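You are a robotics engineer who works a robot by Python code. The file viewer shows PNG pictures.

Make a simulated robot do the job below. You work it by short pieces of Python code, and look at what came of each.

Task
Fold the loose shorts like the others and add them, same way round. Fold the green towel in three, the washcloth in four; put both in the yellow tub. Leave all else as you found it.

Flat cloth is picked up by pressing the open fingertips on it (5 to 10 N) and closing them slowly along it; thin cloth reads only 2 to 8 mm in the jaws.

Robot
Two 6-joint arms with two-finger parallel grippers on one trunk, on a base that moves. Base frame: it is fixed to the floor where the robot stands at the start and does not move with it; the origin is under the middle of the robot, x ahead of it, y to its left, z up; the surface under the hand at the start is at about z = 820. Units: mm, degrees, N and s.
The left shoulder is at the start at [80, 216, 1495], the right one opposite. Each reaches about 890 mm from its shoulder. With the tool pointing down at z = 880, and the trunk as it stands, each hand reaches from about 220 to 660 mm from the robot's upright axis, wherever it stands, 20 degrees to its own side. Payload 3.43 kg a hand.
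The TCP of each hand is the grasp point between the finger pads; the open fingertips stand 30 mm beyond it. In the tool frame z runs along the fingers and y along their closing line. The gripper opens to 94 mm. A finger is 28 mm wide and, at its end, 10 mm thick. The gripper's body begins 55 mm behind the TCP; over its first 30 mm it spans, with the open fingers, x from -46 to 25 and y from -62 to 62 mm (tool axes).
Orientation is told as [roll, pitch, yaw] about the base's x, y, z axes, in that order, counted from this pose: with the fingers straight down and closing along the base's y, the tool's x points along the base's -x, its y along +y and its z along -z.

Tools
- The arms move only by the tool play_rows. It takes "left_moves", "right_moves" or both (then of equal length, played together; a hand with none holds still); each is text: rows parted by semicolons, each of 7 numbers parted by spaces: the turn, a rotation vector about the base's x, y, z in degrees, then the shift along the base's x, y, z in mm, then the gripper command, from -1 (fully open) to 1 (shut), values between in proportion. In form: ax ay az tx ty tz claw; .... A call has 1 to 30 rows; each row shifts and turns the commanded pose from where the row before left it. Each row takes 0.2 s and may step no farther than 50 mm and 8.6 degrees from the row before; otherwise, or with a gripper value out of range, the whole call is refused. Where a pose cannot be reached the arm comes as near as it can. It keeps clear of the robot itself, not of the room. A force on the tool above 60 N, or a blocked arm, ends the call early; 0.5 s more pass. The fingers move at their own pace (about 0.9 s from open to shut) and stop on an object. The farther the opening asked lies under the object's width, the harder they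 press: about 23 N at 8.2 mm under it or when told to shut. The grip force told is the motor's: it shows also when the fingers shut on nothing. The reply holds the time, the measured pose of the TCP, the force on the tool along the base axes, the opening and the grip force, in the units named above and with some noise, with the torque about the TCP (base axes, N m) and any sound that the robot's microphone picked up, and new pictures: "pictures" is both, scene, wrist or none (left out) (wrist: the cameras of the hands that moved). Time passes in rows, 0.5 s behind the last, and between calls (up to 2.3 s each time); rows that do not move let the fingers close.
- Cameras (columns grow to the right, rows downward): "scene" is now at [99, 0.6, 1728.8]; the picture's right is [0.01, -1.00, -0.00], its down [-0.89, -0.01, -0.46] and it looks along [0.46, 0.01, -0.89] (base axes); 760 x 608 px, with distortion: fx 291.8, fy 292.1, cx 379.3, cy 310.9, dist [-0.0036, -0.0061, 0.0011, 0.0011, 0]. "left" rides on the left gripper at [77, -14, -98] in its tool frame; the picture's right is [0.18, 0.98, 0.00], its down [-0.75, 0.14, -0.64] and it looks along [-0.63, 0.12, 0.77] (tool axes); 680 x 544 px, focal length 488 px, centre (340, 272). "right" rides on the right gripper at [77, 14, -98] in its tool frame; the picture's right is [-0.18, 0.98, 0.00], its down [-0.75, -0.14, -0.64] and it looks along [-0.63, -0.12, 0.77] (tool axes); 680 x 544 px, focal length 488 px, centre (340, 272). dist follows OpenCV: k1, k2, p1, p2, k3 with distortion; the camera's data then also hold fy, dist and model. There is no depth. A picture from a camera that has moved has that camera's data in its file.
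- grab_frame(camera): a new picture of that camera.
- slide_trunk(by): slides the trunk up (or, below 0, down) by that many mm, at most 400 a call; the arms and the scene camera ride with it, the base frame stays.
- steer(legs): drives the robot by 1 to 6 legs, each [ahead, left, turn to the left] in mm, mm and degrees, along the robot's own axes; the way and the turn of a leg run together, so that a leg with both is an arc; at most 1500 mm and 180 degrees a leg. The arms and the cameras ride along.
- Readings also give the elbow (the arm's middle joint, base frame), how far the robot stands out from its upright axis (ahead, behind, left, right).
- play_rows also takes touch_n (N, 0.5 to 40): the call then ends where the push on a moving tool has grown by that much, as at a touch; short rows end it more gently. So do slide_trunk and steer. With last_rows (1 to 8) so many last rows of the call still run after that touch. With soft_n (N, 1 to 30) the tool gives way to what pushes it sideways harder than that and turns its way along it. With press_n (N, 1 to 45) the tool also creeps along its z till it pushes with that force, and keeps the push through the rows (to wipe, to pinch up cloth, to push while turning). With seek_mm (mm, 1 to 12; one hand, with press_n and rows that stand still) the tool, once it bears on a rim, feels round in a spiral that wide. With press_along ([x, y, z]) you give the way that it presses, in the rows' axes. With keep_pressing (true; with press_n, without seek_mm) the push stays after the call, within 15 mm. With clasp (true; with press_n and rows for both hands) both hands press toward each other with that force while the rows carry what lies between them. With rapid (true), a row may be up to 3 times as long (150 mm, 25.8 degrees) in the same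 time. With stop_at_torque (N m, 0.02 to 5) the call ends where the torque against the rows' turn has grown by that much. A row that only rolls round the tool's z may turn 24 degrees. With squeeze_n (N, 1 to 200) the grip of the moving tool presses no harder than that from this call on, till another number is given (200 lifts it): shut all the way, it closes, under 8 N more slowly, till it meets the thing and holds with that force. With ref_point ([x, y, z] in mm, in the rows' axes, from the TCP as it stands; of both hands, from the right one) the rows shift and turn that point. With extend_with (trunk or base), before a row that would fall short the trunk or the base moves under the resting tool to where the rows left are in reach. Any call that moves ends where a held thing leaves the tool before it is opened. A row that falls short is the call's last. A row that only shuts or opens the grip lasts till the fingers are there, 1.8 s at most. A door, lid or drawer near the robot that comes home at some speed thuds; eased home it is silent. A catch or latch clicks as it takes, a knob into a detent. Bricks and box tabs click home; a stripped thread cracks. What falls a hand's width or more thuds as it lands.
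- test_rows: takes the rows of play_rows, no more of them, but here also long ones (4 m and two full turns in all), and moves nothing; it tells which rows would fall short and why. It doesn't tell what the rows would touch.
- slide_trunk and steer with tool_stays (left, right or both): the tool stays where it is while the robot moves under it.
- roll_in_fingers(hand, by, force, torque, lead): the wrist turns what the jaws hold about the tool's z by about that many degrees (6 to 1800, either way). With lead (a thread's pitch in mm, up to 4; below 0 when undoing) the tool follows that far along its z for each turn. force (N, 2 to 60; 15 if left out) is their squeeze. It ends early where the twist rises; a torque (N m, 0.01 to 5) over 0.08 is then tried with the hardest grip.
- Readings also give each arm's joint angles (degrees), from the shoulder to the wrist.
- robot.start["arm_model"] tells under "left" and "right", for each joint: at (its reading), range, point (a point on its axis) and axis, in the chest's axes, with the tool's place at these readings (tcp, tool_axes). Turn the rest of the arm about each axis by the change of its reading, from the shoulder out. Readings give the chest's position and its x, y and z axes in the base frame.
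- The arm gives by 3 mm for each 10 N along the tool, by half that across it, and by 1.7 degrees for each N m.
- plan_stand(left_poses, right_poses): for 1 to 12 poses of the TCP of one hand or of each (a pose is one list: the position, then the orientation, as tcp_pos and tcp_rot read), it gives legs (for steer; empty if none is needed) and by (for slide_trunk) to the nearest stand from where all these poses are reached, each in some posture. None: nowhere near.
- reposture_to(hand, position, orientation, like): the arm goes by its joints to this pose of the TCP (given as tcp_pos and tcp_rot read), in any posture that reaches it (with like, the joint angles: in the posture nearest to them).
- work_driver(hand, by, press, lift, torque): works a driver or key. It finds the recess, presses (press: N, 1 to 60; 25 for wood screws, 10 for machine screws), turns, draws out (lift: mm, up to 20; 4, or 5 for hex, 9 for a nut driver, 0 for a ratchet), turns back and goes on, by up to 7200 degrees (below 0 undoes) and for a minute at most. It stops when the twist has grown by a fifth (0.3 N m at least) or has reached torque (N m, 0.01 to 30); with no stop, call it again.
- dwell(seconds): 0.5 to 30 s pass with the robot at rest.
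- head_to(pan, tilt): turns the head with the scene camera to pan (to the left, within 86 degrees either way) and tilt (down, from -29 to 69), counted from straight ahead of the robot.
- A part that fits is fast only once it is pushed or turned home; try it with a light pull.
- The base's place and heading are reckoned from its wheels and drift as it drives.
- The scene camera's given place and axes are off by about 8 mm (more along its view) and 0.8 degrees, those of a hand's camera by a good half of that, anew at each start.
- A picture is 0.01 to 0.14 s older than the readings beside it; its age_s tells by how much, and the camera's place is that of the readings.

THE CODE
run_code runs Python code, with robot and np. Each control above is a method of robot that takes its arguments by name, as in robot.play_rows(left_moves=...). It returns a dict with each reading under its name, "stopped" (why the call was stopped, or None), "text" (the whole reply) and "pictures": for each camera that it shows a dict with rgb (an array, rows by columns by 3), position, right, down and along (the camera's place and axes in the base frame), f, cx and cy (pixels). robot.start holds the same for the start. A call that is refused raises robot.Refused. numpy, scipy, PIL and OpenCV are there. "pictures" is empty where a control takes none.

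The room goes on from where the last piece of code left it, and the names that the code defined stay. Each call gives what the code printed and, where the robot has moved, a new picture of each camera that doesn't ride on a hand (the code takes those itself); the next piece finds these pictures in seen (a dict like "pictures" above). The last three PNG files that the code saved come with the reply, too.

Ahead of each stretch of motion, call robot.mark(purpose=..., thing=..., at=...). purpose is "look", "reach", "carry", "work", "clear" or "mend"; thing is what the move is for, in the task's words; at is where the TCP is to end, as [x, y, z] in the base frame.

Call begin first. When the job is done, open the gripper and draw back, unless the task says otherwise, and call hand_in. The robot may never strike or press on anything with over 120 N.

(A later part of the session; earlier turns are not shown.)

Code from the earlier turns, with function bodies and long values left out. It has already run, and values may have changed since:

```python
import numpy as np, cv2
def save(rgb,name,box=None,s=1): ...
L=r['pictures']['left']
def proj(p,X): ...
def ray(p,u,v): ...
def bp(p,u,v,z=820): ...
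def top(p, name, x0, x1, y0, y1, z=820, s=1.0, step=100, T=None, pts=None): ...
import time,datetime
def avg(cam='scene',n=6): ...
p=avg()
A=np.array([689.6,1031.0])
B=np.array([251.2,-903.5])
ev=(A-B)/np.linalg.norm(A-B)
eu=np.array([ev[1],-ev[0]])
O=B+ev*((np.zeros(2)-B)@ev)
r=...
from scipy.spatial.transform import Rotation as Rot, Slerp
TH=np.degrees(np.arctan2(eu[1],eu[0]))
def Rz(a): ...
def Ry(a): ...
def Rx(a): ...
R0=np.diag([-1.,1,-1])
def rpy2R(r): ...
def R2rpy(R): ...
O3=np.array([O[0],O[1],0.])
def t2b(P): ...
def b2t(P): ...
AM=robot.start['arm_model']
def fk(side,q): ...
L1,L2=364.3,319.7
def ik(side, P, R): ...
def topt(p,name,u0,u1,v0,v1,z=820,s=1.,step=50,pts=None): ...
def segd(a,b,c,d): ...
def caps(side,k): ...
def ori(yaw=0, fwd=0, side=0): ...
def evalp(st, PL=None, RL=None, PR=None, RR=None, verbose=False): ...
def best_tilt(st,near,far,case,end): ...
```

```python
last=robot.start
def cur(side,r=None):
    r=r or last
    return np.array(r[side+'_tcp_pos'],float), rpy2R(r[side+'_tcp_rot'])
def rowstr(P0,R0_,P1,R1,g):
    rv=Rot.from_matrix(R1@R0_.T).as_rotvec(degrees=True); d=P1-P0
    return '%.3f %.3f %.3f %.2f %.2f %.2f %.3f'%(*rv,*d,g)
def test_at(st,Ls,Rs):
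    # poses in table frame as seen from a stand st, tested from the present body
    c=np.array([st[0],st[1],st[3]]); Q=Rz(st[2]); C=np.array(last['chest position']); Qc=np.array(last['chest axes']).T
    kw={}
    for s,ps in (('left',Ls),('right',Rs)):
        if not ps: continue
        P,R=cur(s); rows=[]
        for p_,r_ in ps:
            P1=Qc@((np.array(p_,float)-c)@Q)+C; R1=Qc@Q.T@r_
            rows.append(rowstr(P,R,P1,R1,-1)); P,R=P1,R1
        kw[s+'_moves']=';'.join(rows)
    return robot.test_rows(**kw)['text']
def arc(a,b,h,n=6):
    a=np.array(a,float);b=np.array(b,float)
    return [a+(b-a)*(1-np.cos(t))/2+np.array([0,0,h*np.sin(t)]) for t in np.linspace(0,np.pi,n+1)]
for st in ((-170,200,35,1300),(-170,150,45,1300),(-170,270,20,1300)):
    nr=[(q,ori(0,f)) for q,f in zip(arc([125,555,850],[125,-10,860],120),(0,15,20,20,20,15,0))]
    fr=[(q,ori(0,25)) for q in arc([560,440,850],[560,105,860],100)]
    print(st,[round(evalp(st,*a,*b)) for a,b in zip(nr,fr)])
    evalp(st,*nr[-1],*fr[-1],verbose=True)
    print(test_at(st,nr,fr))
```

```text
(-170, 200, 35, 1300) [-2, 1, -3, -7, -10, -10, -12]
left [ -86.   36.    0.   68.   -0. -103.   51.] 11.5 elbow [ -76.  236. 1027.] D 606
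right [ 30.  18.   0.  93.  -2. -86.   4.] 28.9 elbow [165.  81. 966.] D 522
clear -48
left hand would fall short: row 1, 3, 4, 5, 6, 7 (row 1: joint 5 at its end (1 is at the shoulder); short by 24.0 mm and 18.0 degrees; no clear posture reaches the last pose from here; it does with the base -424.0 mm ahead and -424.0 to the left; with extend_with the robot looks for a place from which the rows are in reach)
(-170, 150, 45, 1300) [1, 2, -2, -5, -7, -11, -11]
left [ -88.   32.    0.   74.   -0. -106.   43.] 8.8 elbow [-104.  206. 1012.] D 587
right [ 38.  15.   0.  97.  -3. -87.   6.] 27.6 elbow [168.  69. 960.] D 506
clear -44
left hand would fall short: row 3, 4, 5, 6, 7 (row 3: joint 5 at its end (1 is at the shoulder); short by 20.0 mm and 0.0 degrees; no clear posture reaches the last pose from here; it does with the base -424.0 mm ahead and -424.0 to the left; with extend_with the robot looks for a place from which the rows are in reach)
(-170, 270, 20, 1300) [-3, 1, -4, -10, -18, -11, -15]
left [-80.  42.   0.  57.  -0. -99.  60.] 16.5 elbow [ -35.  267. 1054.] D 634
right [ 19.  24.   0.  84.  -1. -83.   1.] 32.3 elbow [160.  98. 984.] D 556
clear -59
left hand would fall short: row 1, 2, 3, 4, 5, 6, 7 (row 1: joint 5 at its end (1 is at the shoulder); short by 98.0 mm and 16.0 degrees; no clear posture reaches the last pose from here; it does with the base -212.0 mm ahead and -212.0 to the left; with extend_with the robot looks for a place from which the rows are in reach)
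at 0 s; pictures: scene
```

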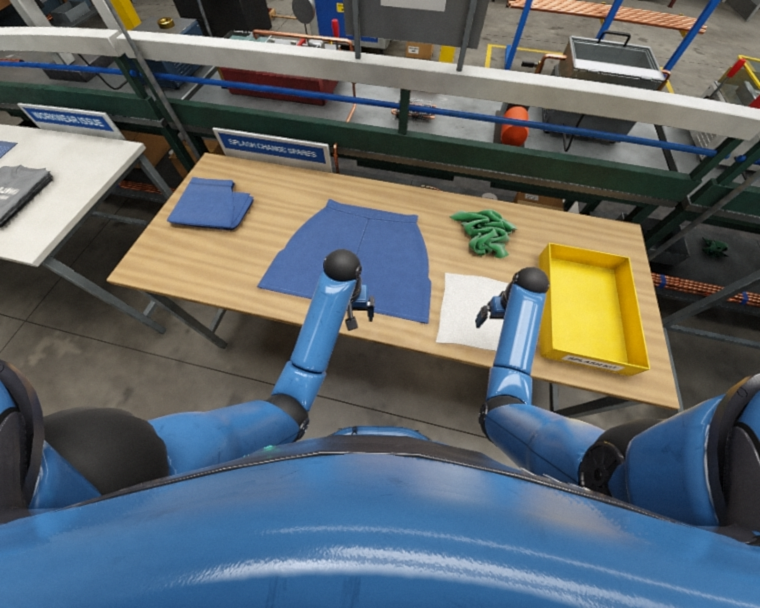

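```python
def evalp(st,PL=None,RL=None,PR=None,RR=None,verbose=False):
    c=np.array([st[0],st[1],st[3]]); Q=Rz(st[2]); out=[];ks={}
    for s,P,R in (('left',PL,RL),('right',PR,RR)):
        if P is None: continue
        q,m,k=ik(s,(np.array(P,float)-c)@Q,Q.T@R); ks[s]=k; out.append(m)
        E=Q@k['E']+c
        out.append((max(E[2]-820-65,-E[0]-65))/3)
        t0,t1=np.array([-10,0,-60.]),np.array([-10,0,-600.])
        tor=min(segd(a,b,t0,t1)-r-135 for a,b,r in caps(s,k)); out.append(tor/2)
        if verbose: print(s,q.round(0),round(m,1),'elbow',E.round(),'D',round(k['D']),'torso',round(tor))
    if len(ks)==2:
        cl=min(segd(a,b,c_,d)-r-r2 for a,b,r in caps('left',ks['left']) for c_,d,r2 in caps('right',ks['right']))
        out.append(cl/6)
        if verbose: print('clear',round(cl))
    return min(out)
def bt(st,near,far,case,fns,ffs):
    b=(-99,)
    for fn in fns:
      for ff in ffs:
        a=(near,ori(0,fn),far,ori(0,ff)) if case=='A' else (far,ori(0,ff),near,ori(0,fn))
        m=evalp(st,*a)
        if m>b[0]: b=(round(m,1),fn,ff)
    return b
for case in 'AB':
  for hd in ((15,30,45) if case=='A' else (-15,-30,-45)):
    for zs in (1310,1370):
        vs=range(-250,850,50)
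        s=[v for v in vs if bt((-175,v,hd,zs),[125,555,850],[560,440,850],case,(0,10),(0,15))[0]>4]
        m=[v for v in vs if bt((-175,v,hd,zs),[125,275,1000],[560,275,970],case,(15,30,45),(0,15,30))[0]>4]
        e=[v for v in vs if bt((-175,v,hd,zs),[125,-10,860],[560,105,860],case,(0,15),(0,15,30))[0]>4]
        print(case,hd,zs,'start',s[:1],s[-1:],'mid',m[:1],m[-1:],'end',e[:1],e[-1:])
```

```text
A 15 1310 start [350] [550] mid [] [] end [-50] [-50]
A 15 1370 start [450] [550] mid [200] [200] end [] []
A 30 1310 start [250] [450] mid [] [] end [-150] [-100]
A 30 1370 start [300] [500] mid [0] [150] end [-100] [-50]
A 45 1310 start [150] [400] mid [-100] [100] end [-200] [-150]
A 45 1370 start [200] [400] mid [-100] [100] end [-200] [-150]
B -15 1310 start [] [] mid [] [] end [50] [250]
B -15 1370 start [] [] mid [350] [350] end [-50] [200]
B -30 1310 start [650] [650] mid [] [] end [100] [350]
B -30 1370 start [600] [600] mid [400] [550] end [50] [300]
B -45 1310 start [700] [700] mid [450] [650] end [150] [450]
B -45 1370 start [] [] mid [450] [650] end [150] [400]
at 0 s; pictures: none, as the robot has not moved
```

```python
from scipy.optimize import minimize, differential_evolution
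def ori2(yaw,side,fwd=0): return Ry(-fwd)@Rx(side)@Rz(yaw)@R0
def tcp(tip,R): return np.array(tip,float)-30*R[:,2]
def plan1(x,case,verbose=False):
    v0,hd,zs,dr,dh,sn0,sf0,snm,sfm,fnm,ffm,sn1,sf1,fn1,ff1=x
    s0=(-178,v0,hd,zs); s1=(-178,v0-dr,hd,zs)
    ws=[(s0,[140,580,824],ori2(-90,sn0),[548,468,824],ori2(-90,sf0)),
        (s0,[140,273+110,1000],ori2(-90,snm,fnm),[548,273+110,945],ori2(-90,sfm,ffm)),
        (s1,[140,273-110,1000],ori2(-90,snm,fnm),[548,273-110,945],ori2(-90,sfm,ffm)),
        (s1,[140,-25,840],ori2(-90,sn1,fn1),[548,85,840],ori2(-90,sf1,ff1))]
    m=[]
    for st,a,Ra,b,Rb in ws:
        arg=(tcp(a,Ra),Ra,tcp(b,Rb),Rb) if case=='A' else (tcp(b,Rb),Rb,tcp(a,Ra),Ra)
        m.append(evalp(st,*arg,verbose=verbose))
    return m
for case in 'BA':
  for dr in (220,330):
    sg=1 if case=='A' else -1
    bnd=[(0,850),tuple(sorted((10*sg,55*sg))),(1250,1430),(dr,dr+.1),(0,.1),(-20,15),(-25,10),(-10,45),(-20,40),(0,35),(0,30),(40,60),(35,60),(0,20),(0,25)]
    t=time.time()
    r=differential_evolution(lambda x:-min(plan1(x,case)),bnd,maxiter=22,popsize=5,seed=1,polish=False)
    print(case,dr,r.x.round(),np.round(plan1(r.x,case),1),round(time.time()-t))
```

```text
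B 220 [ 392.  -15. 1251.  220.    0.   10.    6.   35.   39.   23.   15.   50.
   36.   15.   24.] [-10.9  -5.9  -5.9 -10. ] 8
B 330 [ 538.  -32. 1291.  330.    0.   13.  -13.   35.    3.   28.   17.   45.
   35.   11.   18.] [-3.8 -1.5  3.9 -0.9] 8
A 220 [ 321.   10. 1279.  220.    0.  -16.    7.   -8.   11.   33.   20.   41.
   56.    2.   15.] [-19.1  -9.4  -9.4 -19.3] 8
A 330 [  80.   52. 1288.  330.    0.    5.   10.   11.   22.   32.   19.   40.
   45.   10.    0.] [-8.2  0.8  3.6 -9.4] 8
at 0 s; pictures: none, as the robot has not moved
```

```python
def pair(st,case,a,Ra,b,Rb,verbose=False):
    arg=(tcp(a,Ra),Ra,tcp(b,Rb),Rb) if case=='A' else (tcp(b,Rb),Rb,tcp(a,Ra),Ra)
    return evalp(st,*arg,verbose=verbose)
for case in 'BA':
  sg=1 if case=='A' else -1
  for hd in (20*sg,32*sg,45*sg):
    for zs in (1280,1340):
        vs=range(-400,900,50)
        s={v:max(pair((-178,v,hd,zs),case,[140,580,824],ori2(-90,a),[548,468,824],ori2(-90,b)) for a in (-15,0,15) for b in (-20,0,15)) for v in vs if v>100}
        e={v:max(pair((-178,v,hd,zs),case,[140,-25,840],ori2(-90,a,0),[548,85,840],ori2(-90,40,f)) for a in (35,50) for f in (0,20)) for v in vs if v<500}
        print(case,hd,zs,'start',{v:round(m) for v,m in s.items() if m>2},'end',{v:round(m) for v,m in e.items() if m>2})
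```

```text
B -20 1280 start {550: 4} end {-150: 4, -100: 8, -50: 10, 0: 11, 50: 9, 100: 2}
B -20 1340 start {500: 3, 550: 5} end {-200: 7, -150: 8, -100: 5, -50: 10, 0: 12}
B -32 1280 start {600: 2} end {-100: 3, -50: 8, 0: 9, 50: 9, 100: 3}
B -32 1340 start {600: 7, 650: 9} end {-150: 4, -100: 9, -50: 13, 0: 11, 50: 16, 100: 10}
B -45 1280 start {} end {-50: 4, 0: 6, 50: 9, 100: 4}
B -45 1340 start {650: 3, 700: 9, 750: 7} end {-50: 7, 0: 12, 50: 13, 100: 11, 150: 6, 200: 3}
A 20 1280 start {600: 3, 650: 3} end {}
A 20 1340 start {400: 5, 450: 7, 500: 10, 550: 12, 600: 11, 650: 4} end {}
A 32 1280 start {} end {}
A 32 1340 start {300: 6, 350: 4, 400: 6, 450: 8, 500: 10, 550: 8} end {}
A 45 1280 start {150: 5, 200: 3} end {-350: 5}
A 45 1340 start {200: 8, 250: 10, 300: 8, 350: 7, 400: 7, 450: 9, 500: 5} end {-300: 5}
at 0 s; pictures: none, as the robot has not moved
```

```python
def bestpair(st,a,b,sn,fn,sf,ff):
    return max((round(pair(st,'B',a,ori2(-90,s1,f1),b,ori2(-90,s2,f2)),1),s1,f1,s2,f2) for s1 in sn for f1 in fn for s2 in sf for f2 in ff)
for hd,zs in ((-35,1350),(-45,1350),(-40,1400)):
    print(hd,zs)
    for v in range(150,800,100):
        st=(-178,v,hd,zs)
        print(v,'start',bestpair(st,[140,580,824],[548,468,824],(0,10),(0,),(-20,-10,0),(0,)),
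          'm1',bestpair(st,[150,400,1070],[548,385,965],(20,40,60),(15,35),(-20,0,20),(0,20)),
          'm2',bestpair(st,[150,273,1110],[548,273,990],(20,40,60),(15,35),(0,20),(0,20)),
          'end',bestpair(st,[140,-25,840],[548,85,840],(50,),(0,),(25,),(0,20,35)))
```

```text
-35 1350
150 start (np.float64(-56.1), 10, 0, 0, 0) m1 (np.float64(-19.0), 60, 15, 20, 20) m2 (np.float64(-5.9), 60, 35, 20, 0) end (np.float64(6.3), 50, 0, 25, 35)
250 start (np.float64(-47.3), 10, 0, 0, 0) m1 (np.float64(-2.6), 60, 35, -20, 0) m2 (np.float64(0.4), 60, 35, 0, 20) end (np.float64(-1.3), 50, 0, 25, 35)
350 start (np.float64(-36.6), 10, 0, 0, 0) m1 (np.float64(0.9), 60, 35, -20, 20) m2 (np.float64(8.7), 60, 35, 0, 20) end (np.float64(-23.0), 50, 0, 25, 35)
450 start (np.float64(-22.8), 10, 0, 0, 0) m1 (np.float64(11.9), 60, 35, -20, 20) m2 (np.float64(2.4), 60, 35, 20, 20) end (np.float64(-58.7), 50, 0, 25, 35)
550 start (np.float64(-5.7), 10, 0, 0, 0) m1 (np.float64(7.0), 60, 35, 20, 20) m2 (np.float64(-5.9), 60, 35, 20, 20) end (np.float64(-97.2), 50, 0, 25, 35)
650 start (np.float64(8.6), 10, 0, -20, 0) m1 (np.float64(-2.3), 40, 35, 20, 20) m2 (np.float64(-11.4), 40, 35, 0, 20) end (np.float64(-137.9), 50, 0, 25, 35)
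750 start (np.float64(-9.8), 10, 0, -20, 0) m1 (np.float64(-6.5), 20, 35, 0, 20) m2 (np.float64(-45.5), 60, 35, 0, 20) end (np.float64(-180.1), 50, 0, 25, 35)
-45 1350
150 start (np.float64(-70.0), 10, 0, 0, 0) m1 (np.float64(-28.6), 60, 15, 20, 20) m2 (np.float64(-7.5), 60, 35, 20, 0) end (np.float64(7.6), 50, 0, 25, 35)
250 start (np.float64(-60.1), 10, 0, 0, 0) m1 (np.float64(-9.4), 60, 35, 20, 0) m2 (np.float64(-2.9), 60, 35, 0, 20) end (np.float64(1.6), 50, 0, 25, 35)
350 start (np.float64(-48.0), 10, 0, 0, 0) m1 (np.float64(-2.8), 60, 35, -20, 20) m2 (np.float64(5.8), 60, 35, 0, 20) end (np.float64(-5.7), 50, 0, 25, 35)
450 start (np.float64(-33.3), 10, 0, 0, 0) m1 (np.float64(8.6), 60, 35, -20, 20) m2 (np.float64(3.5), 60, 35, 20, 20) end (np.float64(-40.7), 50, 0, 25, 35)
550 start (np.float64(-15.2), 10, 0, 0, 0) m1 (np.float64(7.8), 60, 35, 20, 20) m2 (np.float64(-4.3), 60, 35, 20, 20) end (np.float64(-78.8), 50, 0, 25, 35)
650 start (np.float64(0.7), 10, 0, 0, 0) m1 (np.float64(-0.3), 40, 35, 20, 20) m2 (np.float64(-8.7), 40, 35, 0, 20) end (np.float64(-119.2), 50, 0, 25, 35)
750 start (np.float64(5.8), 10, 0, -20, 0) m1 (np.float64(-3.7), 20, 35, 0, 20) m2 (np.float64(-26.0), 60, 35, 0, 20) end (np.float64(-161.3), 50, 0, 25, 35)
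-40 1400
150 start (np.float64(-63.3), 10, 0, 0, 0) m1 (np.float64(-22.6), 60, 15, 20, 20) m2 (np.float64(-1.8), 60, 35, 0, 0) end (np.float64(13.2), 50, 0, 25, 35)
250 start (np.float64(-53.8), 10, 0, 0, 0) m1 (np.float64(-4.6), 60, 35, 20, 0) m2 (np.float64(-0.9), 60, 35, 0, 0) end (np.float64(3.6), 50, 0, 25, 35)
350 start (np.float64(-42.0), 10, 0, 0, 0) m1 (np.float64(5.4), 60, 35, -20, 0) m2 (np.float64(9.2), 60, 35, 0, 20) end (np.float64(-26.7), 50, 0, 25, 35)
450 start (np.float64(-28.0), 10, 0, 0, 0) m1 (np.float64(10.3), 60, 35, -20, 20) m2 (np.float64(5.2), 60, 35, 20, 20) end (np.float64(-61.0), 50, 0, 25, 35)
550 start (np.float64(-10.0), 10, 0, 0, 0) m1 (np.float64(12.4), 40, 35, 0, 20) m2 (np.float64(-1.6), 20, 35, 20, 20) end (np.float64(-98.4), 50, 0, 25, 35)
650 start (np.float64(5.2), 10, 0, -20, 0) m1 (np.float64(6.3), 20, 35, 0, 20) m2 (np.float64(-4.3), 20, 35, 0, 20) end (np.float64(-138.0), 50, 0, 25, 35)
750 start (np.float64(-13.6), 10, 0, -20, 0) m1 (np.float64(1.8), 20, 35, -20, 20) m2 (np.float64(-41.1), 60, 35, 0, 20) end (np.float64(-179.5), 50, 0, 25, 35)
at 0 s; pictures: none, as the robot has not moved
```

```python
print('left leg foot',b2t(bp(p,222,346,0)).round(),'right cross bar',b2t(bp(p,552,412,150)).round())
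for z in (0,100,200,300): print(z,b2t(bp(p,214,330,z)).round(),bp(p,380,427,z).round(), bp(p,335,434,z).round())
def plan2(x,verbose=False):
    v0,hd,zs,stay,sn0,sf0,snm,sfm,fnm,ffm,sn1,sf1,fn1,ff1=x
    dr=240
    s0=(-178,v0,hd,zs); s1=(-178,v0-dr,hd,zs); s2=(-178,v0-dr-stay,hd,zs)
    ws=[(s0,[140,580,824],ori2(-90,sn0),[548,468,824],ori2(-90,sf0)),
        (s0,[165,400,1092],ori2(-90,snm,fnm),[548,393,962],ori2(-90,sfm,ffm)),
        (s2,[165,160,1092],ori2(-90,snm,fnm),[548,153,962],ori2(-90,sfm,ffm)),
        (s2,[140,-25,840],ori2(-90,sn1,fn1),[548,85,840],ori2(-90,sf1,ff1))]
    return [pair(st,'B',a,Ra,b,Rb,verbose) for st,a,Ra,b,Rb in ws]
bnd=[(550,750),(-50,-25),(1330,1430),(150,260),(-5,15),(-25,0),(15,60),(-10,30),(0,35),(0,20),(50,60),(35,50),(0,10),(0,25)]
r=differential_evolution(lambda x:-min(plan2(x))+x[3]*.01,bnd,maxiter=60,popsize=6,seed=1,polish=False)
print(r.x.round(),np.round(plan2(r.x,True),1)); X1=r.x
```

```text
left leg foot [  57. 1139.    0.] right cross bar [  88. -791.  150.]
0 [ 146. 1243.    0.] [277.  -1.   0.] [239. 245.   0.]
100 [ 117. 1172.  100.] [267.  -1. 100.] [231. 231. 100.]
200 [  89. 1101.  200.] [257.  -1. 200.] [222. 217. 200.]
300 [  60. 1031.  300.] [246.  -1. 300.] [214. 203. 300.]
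left [ 15.  40.   0.  42.  12. -78. -71.] 10.3 elbow [ 258.  631. 1132.] D 661 torso 51
right [-57.   8.   0.  92.  14. -95. 113.] 20.4 elbow [-158.  406. 1031.] D 526 torso 8
clear 82
left [  7.  46.   0.  56.   8. -97. -60.] 18.2 elbow [ 265.  586. 1161.] D 635 torso 51
right [ -10.    9.    0.  122.   66. -111.   85.] 4.2 elbow [-156.  334. 1033.] D 395 torso 47
clear 149
left [  29.   33.    0.   80.   10. -111.  -79.] 4.2 elbow [ 240.  231. 1101.] D 568 torso 51
right [-48.   5.   0. 128.  43. -89. 102.] 19.4 elbow [-174.  -75. 1027.] D 369 torso 23
clear 25
left [  2.  40.   0.  35. -41. -84. -41.] 5.5 elbow [ 232.  113. 1133.] D 671 torso 51
right [ -16.    7.    0.   78.   55. -102.   73.] 13.0 elbow [-163. -116. 1030.] D 575 torso 45
clear 178
[ 5.970e+02 -3.600e+01  1.385e+03  2.240e+02  1.500e+01 -1.300e+01
  5.100e+01 -1.000e+01  3.500e+01  1.000e+00  5.700e+01  3.600e+01
  3.000e+00  2.100e+01] [4.  4.2 4.1 5.5]
at 0 s; pictures: none, as the robot has not moved
```

```python
def upd(r):
    global last
    last=r; return r
def stand():
    x,y,h=last['robot x, y, heading']; q=b2t([x,y,0]); return np.array([q[0],q[1],h-TH,last['chest position'][2]])
def show(r=None):
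    r=r or last
    print('t',r['t'],'stop',r['stopped'],'stand',stand().round(1))
    for s in ('left','right'):
        P,R=cur(s,r); Rt=Rz(-TH)@R
        print(s,'tcp',b2t(P).round(1),'tip',b2t(P+30*R[:,2]).round(1),'z',Rt[:,2].round(2),'y',Rt[:,1].round(2),'F',r[s+'_ft_force'],'gap',r[s+'_finger_gap'],'grip',r[s+'_grip_force'])
    ex=[l for l in r['text'].split('\n') if not any(l.startswith(k) for k in ('t:','left_','right_','trunk travel','robot x','stands out','chest ','head pan'))]
    if ex: print('\n'.join(ex))
def leg_to(u,v,hd=None):
    s=stand(); hd=s[2] if hd is None else hd
    d=Rz(-s[2])[:2,:2]@(np.array([u,v])-s[:2]); th=np.radians(hd-s[2])
    if abs(th)>1e-3:
        V=np.array([[np.sin(th),np.cos(th)-1],[1-np.cos(th),np.sin(th)]])/th; d=np.linalg.solve(V,d)
    return [round(float(d[0]),1),round(float(d[1]),1),round(float(hd-s[2]),2)]
def mark(purpose,thing,at): robot.mark(purpose=purpose,thing=thing,at=[float(round(a)) for a in t2b(at)])
lg=leg_to(-190,640); print(lg)
mark('reach','loose shorts',[548,468,854])
r=upd(robot.steer(legs=[lg])); show()
L=robot.grab_frame(camera='left')['pictures']['left']; save(L['rgb'],'a.png',s=2)
p=avg(); topt(p,'b.png',-50,800,-150,1250,s=1.2)
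```

```text
[389.1, 571.1, 0.0]
t 4.6 stop None stand [-186.3  656.5   12.2 1495.2]
left tcp [ 241.8  827.5 1037.3] tip [ 241.8  827.4 1007.3] z [ 0. -0. -1.] y [-0.21  0.98 -0.  ] F [-1.4, -0.9, 0.2] gap 94.1 grip 0.0
right tcp [351.5 416.3 957.1] tip [351.5 416.3 927.1] z [ 0.  0. -1.] y [-0.21  0.98  0.  ] F [0.2, -0.7, 1.6] gap 94.1 grip 0.1
at 5 s; pictures: scene, a.png, b.png
```

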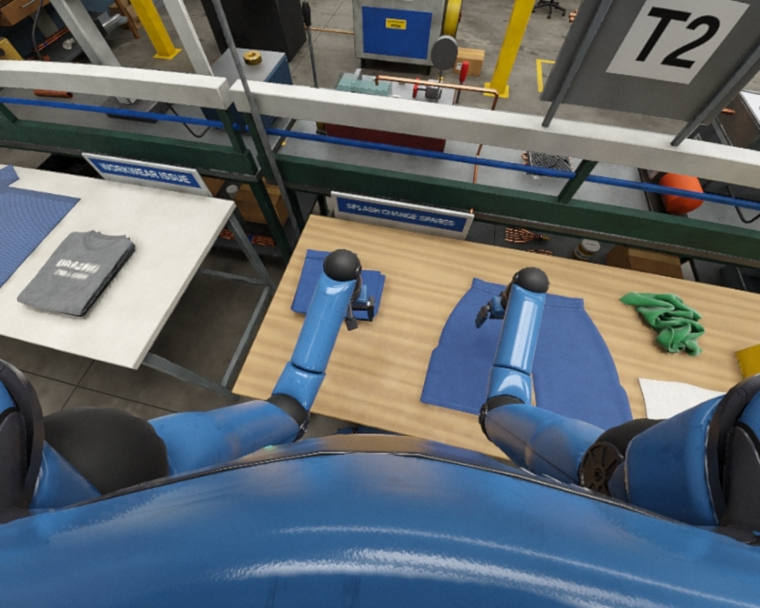

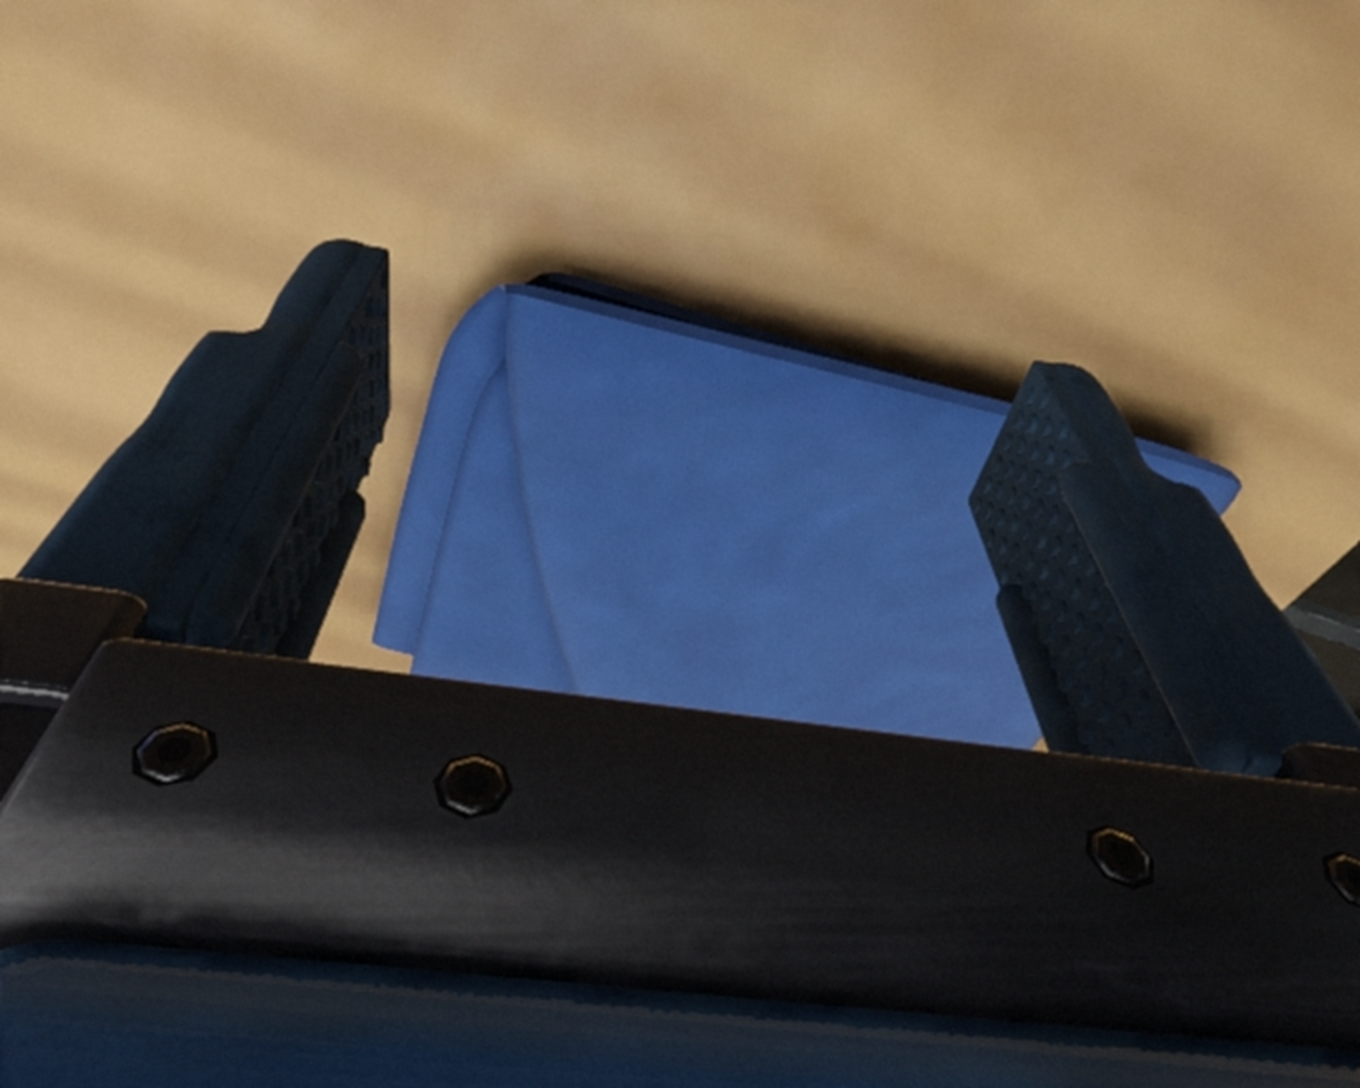

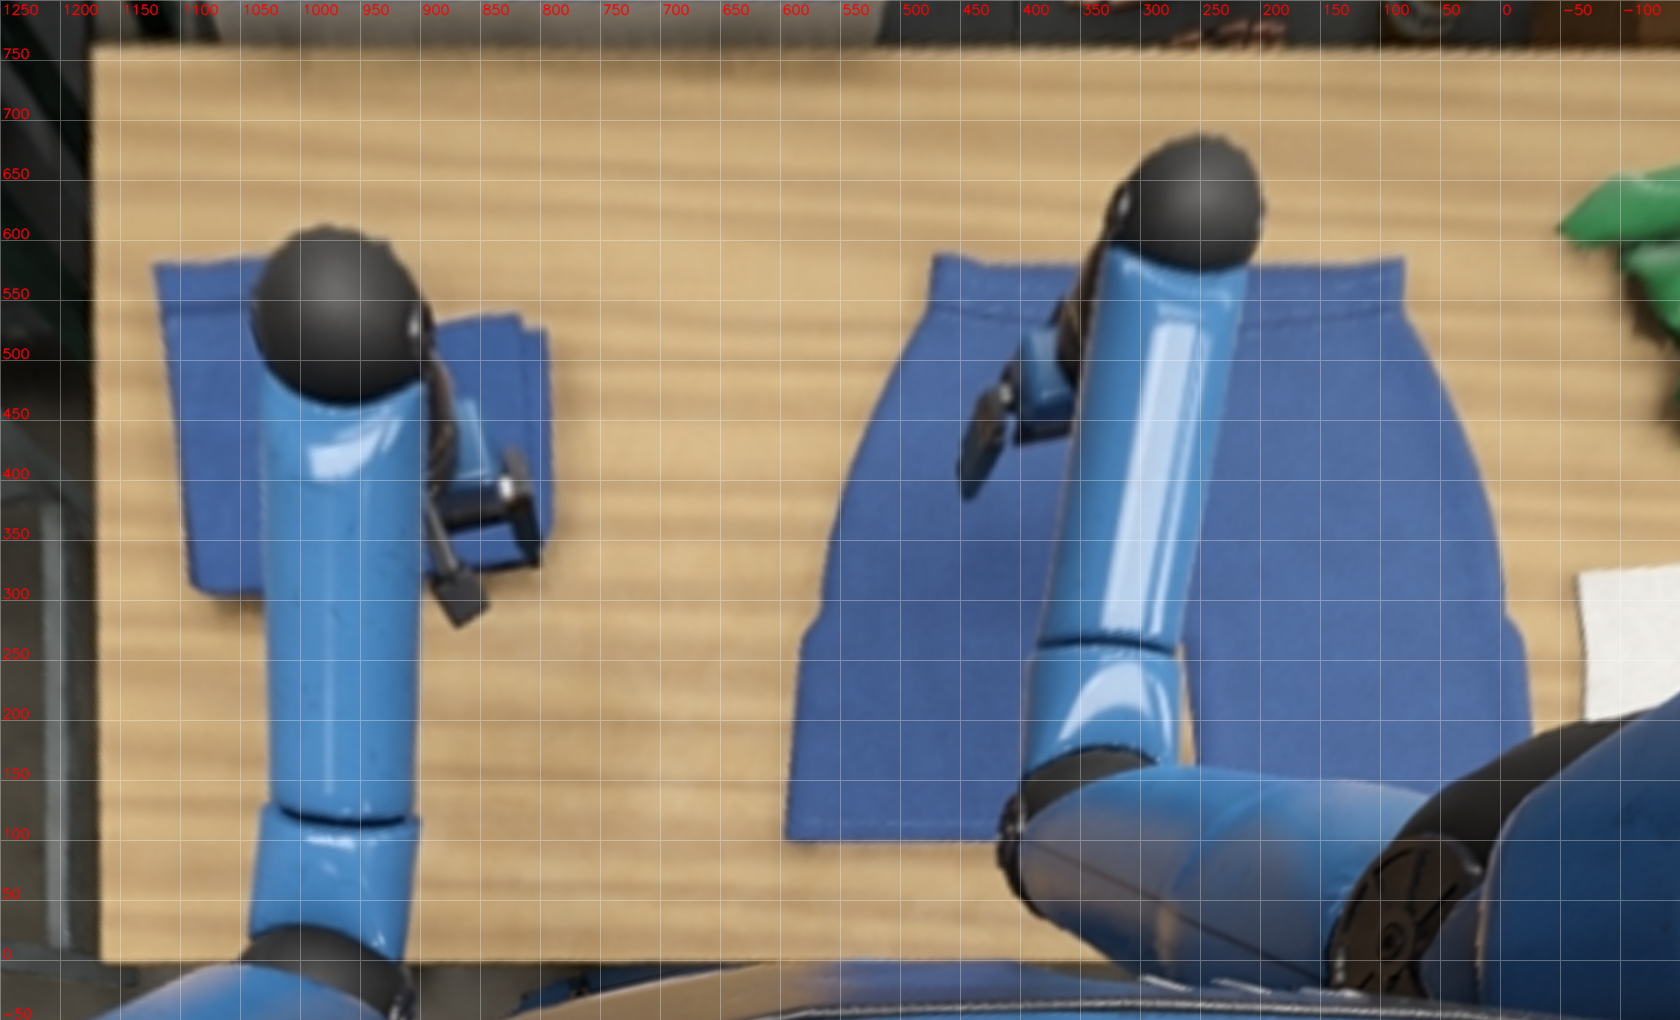

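```python
Lstack=L; p1=p
def plan2(x,verbose=False):
    v0,hd,zs,stay,sn0,sf0,snm,sfm,fnm,ffm,sn1,sf1,fn1,ff1=x
    dr=240
    s0=(-178,v0,hd,zs); s1=(-178,v0-dr,hd,zs); s2=(-178,v0-dr-stay,hd,zs)
    ws=[(s0,[136,578,824],ori2(-90,sn0),[549,460,824],ori2(-90,sf0)),
        (s0,[180,400,1092],ori2(-90,snm,fnm),[528,393,962],ori2(-90,sfm,ffm)),
        (s2,[180,160,1092],ori2(-90,snm,fnm),[528,153,962],ori2(-90,sfm,ffm)),
        (s2,[158,-25,840],ori2(-90,sn1,fn1),[528,90,840],ori2(-90,sf1,ff1))]
    return [pair(st,'B',a,Ra,b,Rb,verbose) for st,a,Ra,b,Rb in ws]
bnd=[(550,700),(-48,-28),(1330,1430),(150,260),(0,10),(-8,0),(25,60),(-10,30),(10,38),(0,20),(50,60),(38,50),(0,10),(0,25)]
r=differential_evolution(lambda x:-min(plan2(x))+x[3]*.01,bnd,maxiter=90,popsize=6,seed=2,polish=False)
print(r.x.round(),np.round(plan2(r.x,True),1)); X1=r.x
```

```text
left [  4.  49.   0.  36.   4. -82. -66.] 5.9 elbow [ 264.  607. 1127.] D 670 torso 51
right [ -57.    7.    0.  102.    9. -105.  121.] 10.4 elbow [-137.  388.  984.] D 485 torso 9
clear 60
left [ -5.  38.   0.  78.  -2. -97. -59.] 17.6 elbow [ 207.  591. 1078.] D 577 torso 51
right [  -3.   10.    0.  125.   76. -110.   89.] 4.7 elbow [-120.  306.  988.] D 381 torso 49
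clear 114
left [  14.   27.    0.   98.    4. -107.  -76.] 8.5 elbow [ 187.  253. 1034.] D 505 torso 51
right [-35.   6.   0. 131.  55. -90. 100.] 16.2 elbow [-137.  -72.  982.] D 353 torso 38
clear 32
left [-10.  45.   0.  34. -43. -90. -40.] 5.0 elbow [ 216.  128. 1107.] D 672 torso 51
right [  -5.    4.    0.   89.   59. -107.   74.] 8.2 elbow [-154. -104.  980.] D 537 torso 46
clear 163
[ 576.  -28. 1339.  189.   10.   -5.   59.   -8.   38.   17.   59.   39.
    8.   23.] [4.7 4.7 5.3 5. ]
at 5 s; pictures: none, as the robot has not moved
```

```python
def PT(tip,R): return (tcp(tip,R),R)
for st in ((-178,580,-29,1345),(-178,600,-31,1345)):
    Ls=[PT([549,460,880],ori2(-90,-5)),PT([549,460,824],ori2(-90,-5)),PT([528,393,962],ori2(-90,-8,17))]
    Rs=[PT([136,578,860],ori2(-90,8)),PT([136,578,824],ori2(-90,8)),PT([180,400,1092],ori2(-90,57,36))]
    print([round(evalp(st,*a,*b),1) for a,b in zip(Ls,Rs)])
    print(test_at(st,Ls,Rs))
st=(-178,150,-29,1345)
Ls=[PT([528,153,962],ori2(-90,-8,17)),PT([528,90,840],ori2(-90,39,23))]
Rs=[PT([180,160,1092],ori2(-90,57,36)),PT([158,-25,840],ori2(-90,58,8))]
print(test_at(st,Ls,Rs))
```

```text
[np.float64(2.4), np.float64(3.4), np.float64(3.8)]
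right hand would fall short: row 1, 2 (row 1: the arm would meet the robot's body; short by 9.0 mm and 1.0 degrees; another posture of the arm reaches the last pose; with extend_with the robot looks for a place from which the rows are in reach)
[np.float64(3.7), np.float64(4.7), np.float64(2.4)]
every row is in reach
right hand would fall short: row 1, 2 (row 1: joint 5 at its end (1 is at the shoulder); short by 503.0 mm and 61.0 degrees; another posture of the arm reaches the last pose; with extend_with the robot looks for a place from which the rows are in reach)
at 5 s; pictures: scene
```

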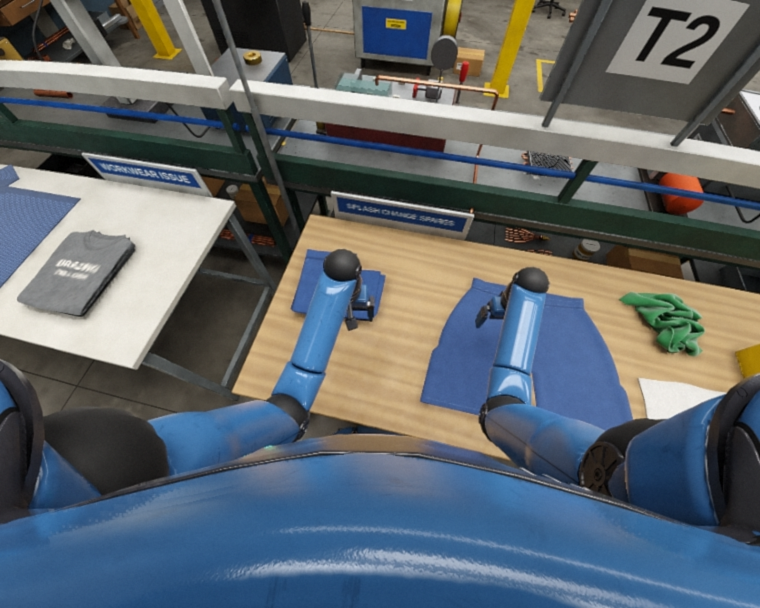

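```python
from scipy.interpolate import PchipInterpolator
from scipy.spatial.transform import RotationSpline
GAP={'left':94.,'right':94.}
def g_of(gap): return float(np.clip(1-gap/47.,-1,1))
def curt(side):
    P,R=cur(side); return b2t(P),Rz(-TH)@R
def tipt(side):
    P,R=curt(side); return P+30*R[:,2]
def gen(L=None,R=None,step=40,ang=7,n=None,ease=True):
    # waypoints (tip,R,gap) in table frame; returns sampled lists
    W={}
    for s,w in (('left',L),('right',R)):
        if w: W[s]=[(tipt(s),curt(s)[1],GAP[s])]+[(np.array(a[0],float),a[1],a[2] if len(a)>2 else None) for a in w]
    K=len(next(iter(W.values()))); dt=np.zeros(K-1)
    for s,w in W.items():
        assert len(w)==K
        for i in range(K-1):
            d=np.linalg.norm(tcp(*w[i+1][:2])-tcp(*w[i][:2]))/step; a=np.degrees(Rot.from_matrix(w[i+1][1]@w[i][1].T).magnitude())/ang
            dt[i]=max(dt[i],d,a,.3)
    T=np.r_[0,np.cumsum(dt)]
    N=n or int(np.ceil(T[-1]*(1.15 if ease else 1)))
    while True:
        x=np.linspace(0,1,N+1)
        if ease: x=.6*x+.4*(x*x*(3-2*x))
        t=np.clip(x*T[-1],0,T[-1]); out={}; ok=True
        for s,w in W.items():
            tips=PchipInterpolator(T,np.array([a[0] for a in w]))(t)
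            Rs=Slerp(T,Rot.from_matrix([a[1] for a in w]))(t).as_matrix()
            gs=[w[0][2]]
            for a in w[1:]: gs.append(gs[-1] if a[2] is None else a[2])
            g=np.interp(t,T,gs); Ps=np.array([tcp(a,b) for a,b in zip(tips,Rs)])
            if np.linalg.norm(np.diff(Ps,axis=0),axis=1).max()>49 or max(np.degrees(Rot.from_matrix(Rs[i+1]@Rs[i].T).magnitude()) for i in range(N))>8.4: ok=False
            out[s]=(Ps,Rs,g)
        if ok: return out
        N+=1
def torows(out):
    kw={}
    for s,(Ps,Rs,g) in out.items():
        kw[s+'_moves']=[rowstr(t2b(Ps[i]),Rz(TH)@Rs[i],t2b(Ps[i+1]),Rz(TH)@Rs[i+1],g_of(g[i+1])) for i in range(len(Ps)-1)]
    return kw
def margins(out,st=None):
    st=stand() if st is None else st; N=len(next(iter(out.values()))[0]); m=[]
    for i in range(N):
        a=[]
        for s in ('left','right'): a+= [out[s][0][i],out[s][1][i]] if s in out else list(curt(s))
        m.append(int(round(evalp(st,*a))))
    return m
def go(L=None,R=None,dry=False,step=40,ang=7,n=None,ease=True,hold=0,force=False,**opt):
    out=gen(L,R,step,ang,n,ease); kw=torows(out); N=len(next(iter(kw.values())))
    for s in out:
        kw[s+'_moves']+=['0 0 0 0 0 0 %.3f'%g_of(out[s][2][-1])]*hold
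    print('rows',N,'margins',margins(out))
    tt=robot.test_rows(**{k:';'.join(v[:30]) for k,v in kw.items()})['text']
    if 'every row' not in tt or dry:
        print(tt)
        if dry or not force: return None
    for i in range(0,N+hold,30):
        r=upd(robot.play_rows(**{k:';'.join(v[i:i+30]) for k,v in kw.items()},**opt))
        if r['stopped']: break
    for s in out: GAP[s]=float(out[s][2][-1])
    show(); return r
def wrist(name='w.png',s=1.3,sides=('left','right')):
    global WC
    WC={c:robot.grab_frame(camera=c)['pictures'][c] for c in sides}
    save(np.hstack([np.rot90(WC[c]['rgb'],2) for c in sides]).copy(),name,s=s)
mark('reach','loose shorts',[549,460,854])
lg=leg_to(-178,602,-31); print(lg)
r=upd(robot.steer(legs=[lg])); show()
dz=last['chest position'][2]-1345
go(L=[([549,460,860+dz],ori2(-90,-5),50)],R=[([136,578,850+dz],ori2(-90,8),50)],dry=True)
```

```text
[17.5, -53.7, -43.17]
t 7.1 stop None stand [-177.4  600.6  -31.7 1495.2]
left tcp [ 249.6  431.  1037.4] tip [ 249.6  431.  1007.4] z [ 0.  0. -1.] y [0.52 0.85 0.  ] F [2.0, -0.2, -0.6] gap 94.1 grip 0.0
right tcp [ 45.6  57.6 957.3] tip [ 45.6  57.6 927.3] z [ 0.  0. -1.] y [0.52 0.85 0.  ] F [1.7, -2.0, 1.3] gap 94.1 grip 0.0
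rows 16 margins [0, 1, 1, 2, 3, 4, 5, 5, 4, 4, 4, 4, 4, 4, 4, 5, 3]
every row is in reach
at 7 s; pictures: scene
```

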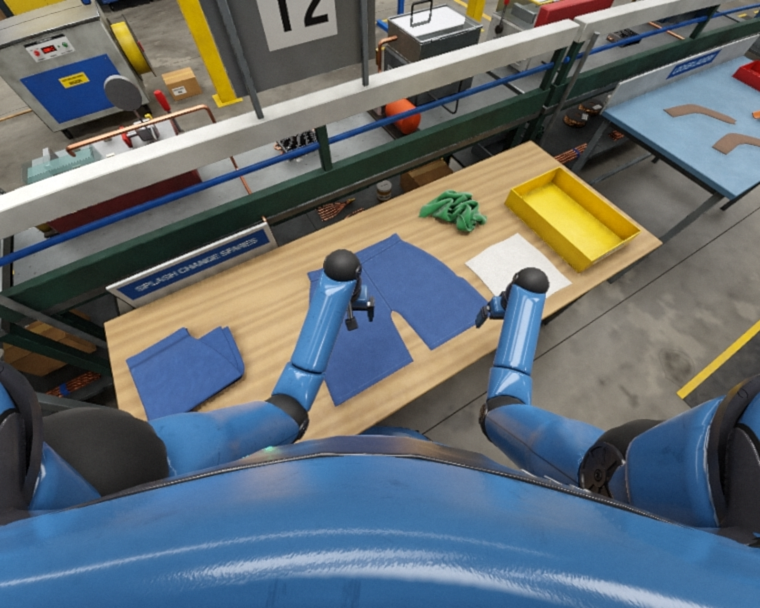

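```python
p2=avg(); topt(p2,'a.png',-50,800,-850,1250,s=.9)
go(L=[([549,460,860+dz],ori2(-90,-5),50)],R=[([136,578,855+dz],ori2(-90,8),50)])
r=upd(robot.slide_trunk(by=-dz)); show()
wrist()
def wtop(name,spec,s=4,z=822,step=20):
    ims=[topt(WC[c],None,u-h,u+h,v-h,v+h,z=z,s=s,step=step) for c,(u,v,h) in spec.items()]
    save(np.hstack(ims),name)
wtop('b.png',dict(left=(550,460,100),right=(136,560,100)))
```

```text
rows 16 margins [0, 1, 1, 2, 3, 4, 5, 5, 4, 3, 3, 3, 3, 3, 4, 4, 3]
t 10.9 stop None stand [-177.4  600.5  -31.7 1495.2]
left tcp [ 548.9  462.7 1040.3] tip [ 548.9  460.1 1010.4] z [-0.   -0.09 -1.  ] y [ 1. -0. -0.] F [-1.6, 0.4, -2.4] gap 50.0 grip 0.0
right tcp [ 135.9  573.8 1035.1] tip [ 135.8  577.9 1005.4] z [-0.    0.14 -0.99] y [ 1.  0. -0.] F [0.0, -0.4, 0.8] gap 50.0 grip 0.0
left joints allow a turn about the tool's z of: [100.0, -230.0]
right joints allow a turn about the tool's z of: [50.0, -290.0]
t 13.3 stop None stand [-177.4  600.4  -31.7 1345.4]
left tcp [549.  462.4 890.9] tip [549.  459.7 861. ] z [-0.   -0.09 -1.  ] y [ 1.  0. -0.] F [0.7, -0.4, -1.0] gap 50.0 grip 0.0
right tcp [135.9 573.5 885.2] tip [135.9 577.6 855.5] z [-0.    0.14 -0.99] y [ 1.  0. -0.] F [-0.2, -0.9, 1.3] gap 50.0 grip 0.1
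at 13 s; pictures: scene, a.png, w.png, b.png
```

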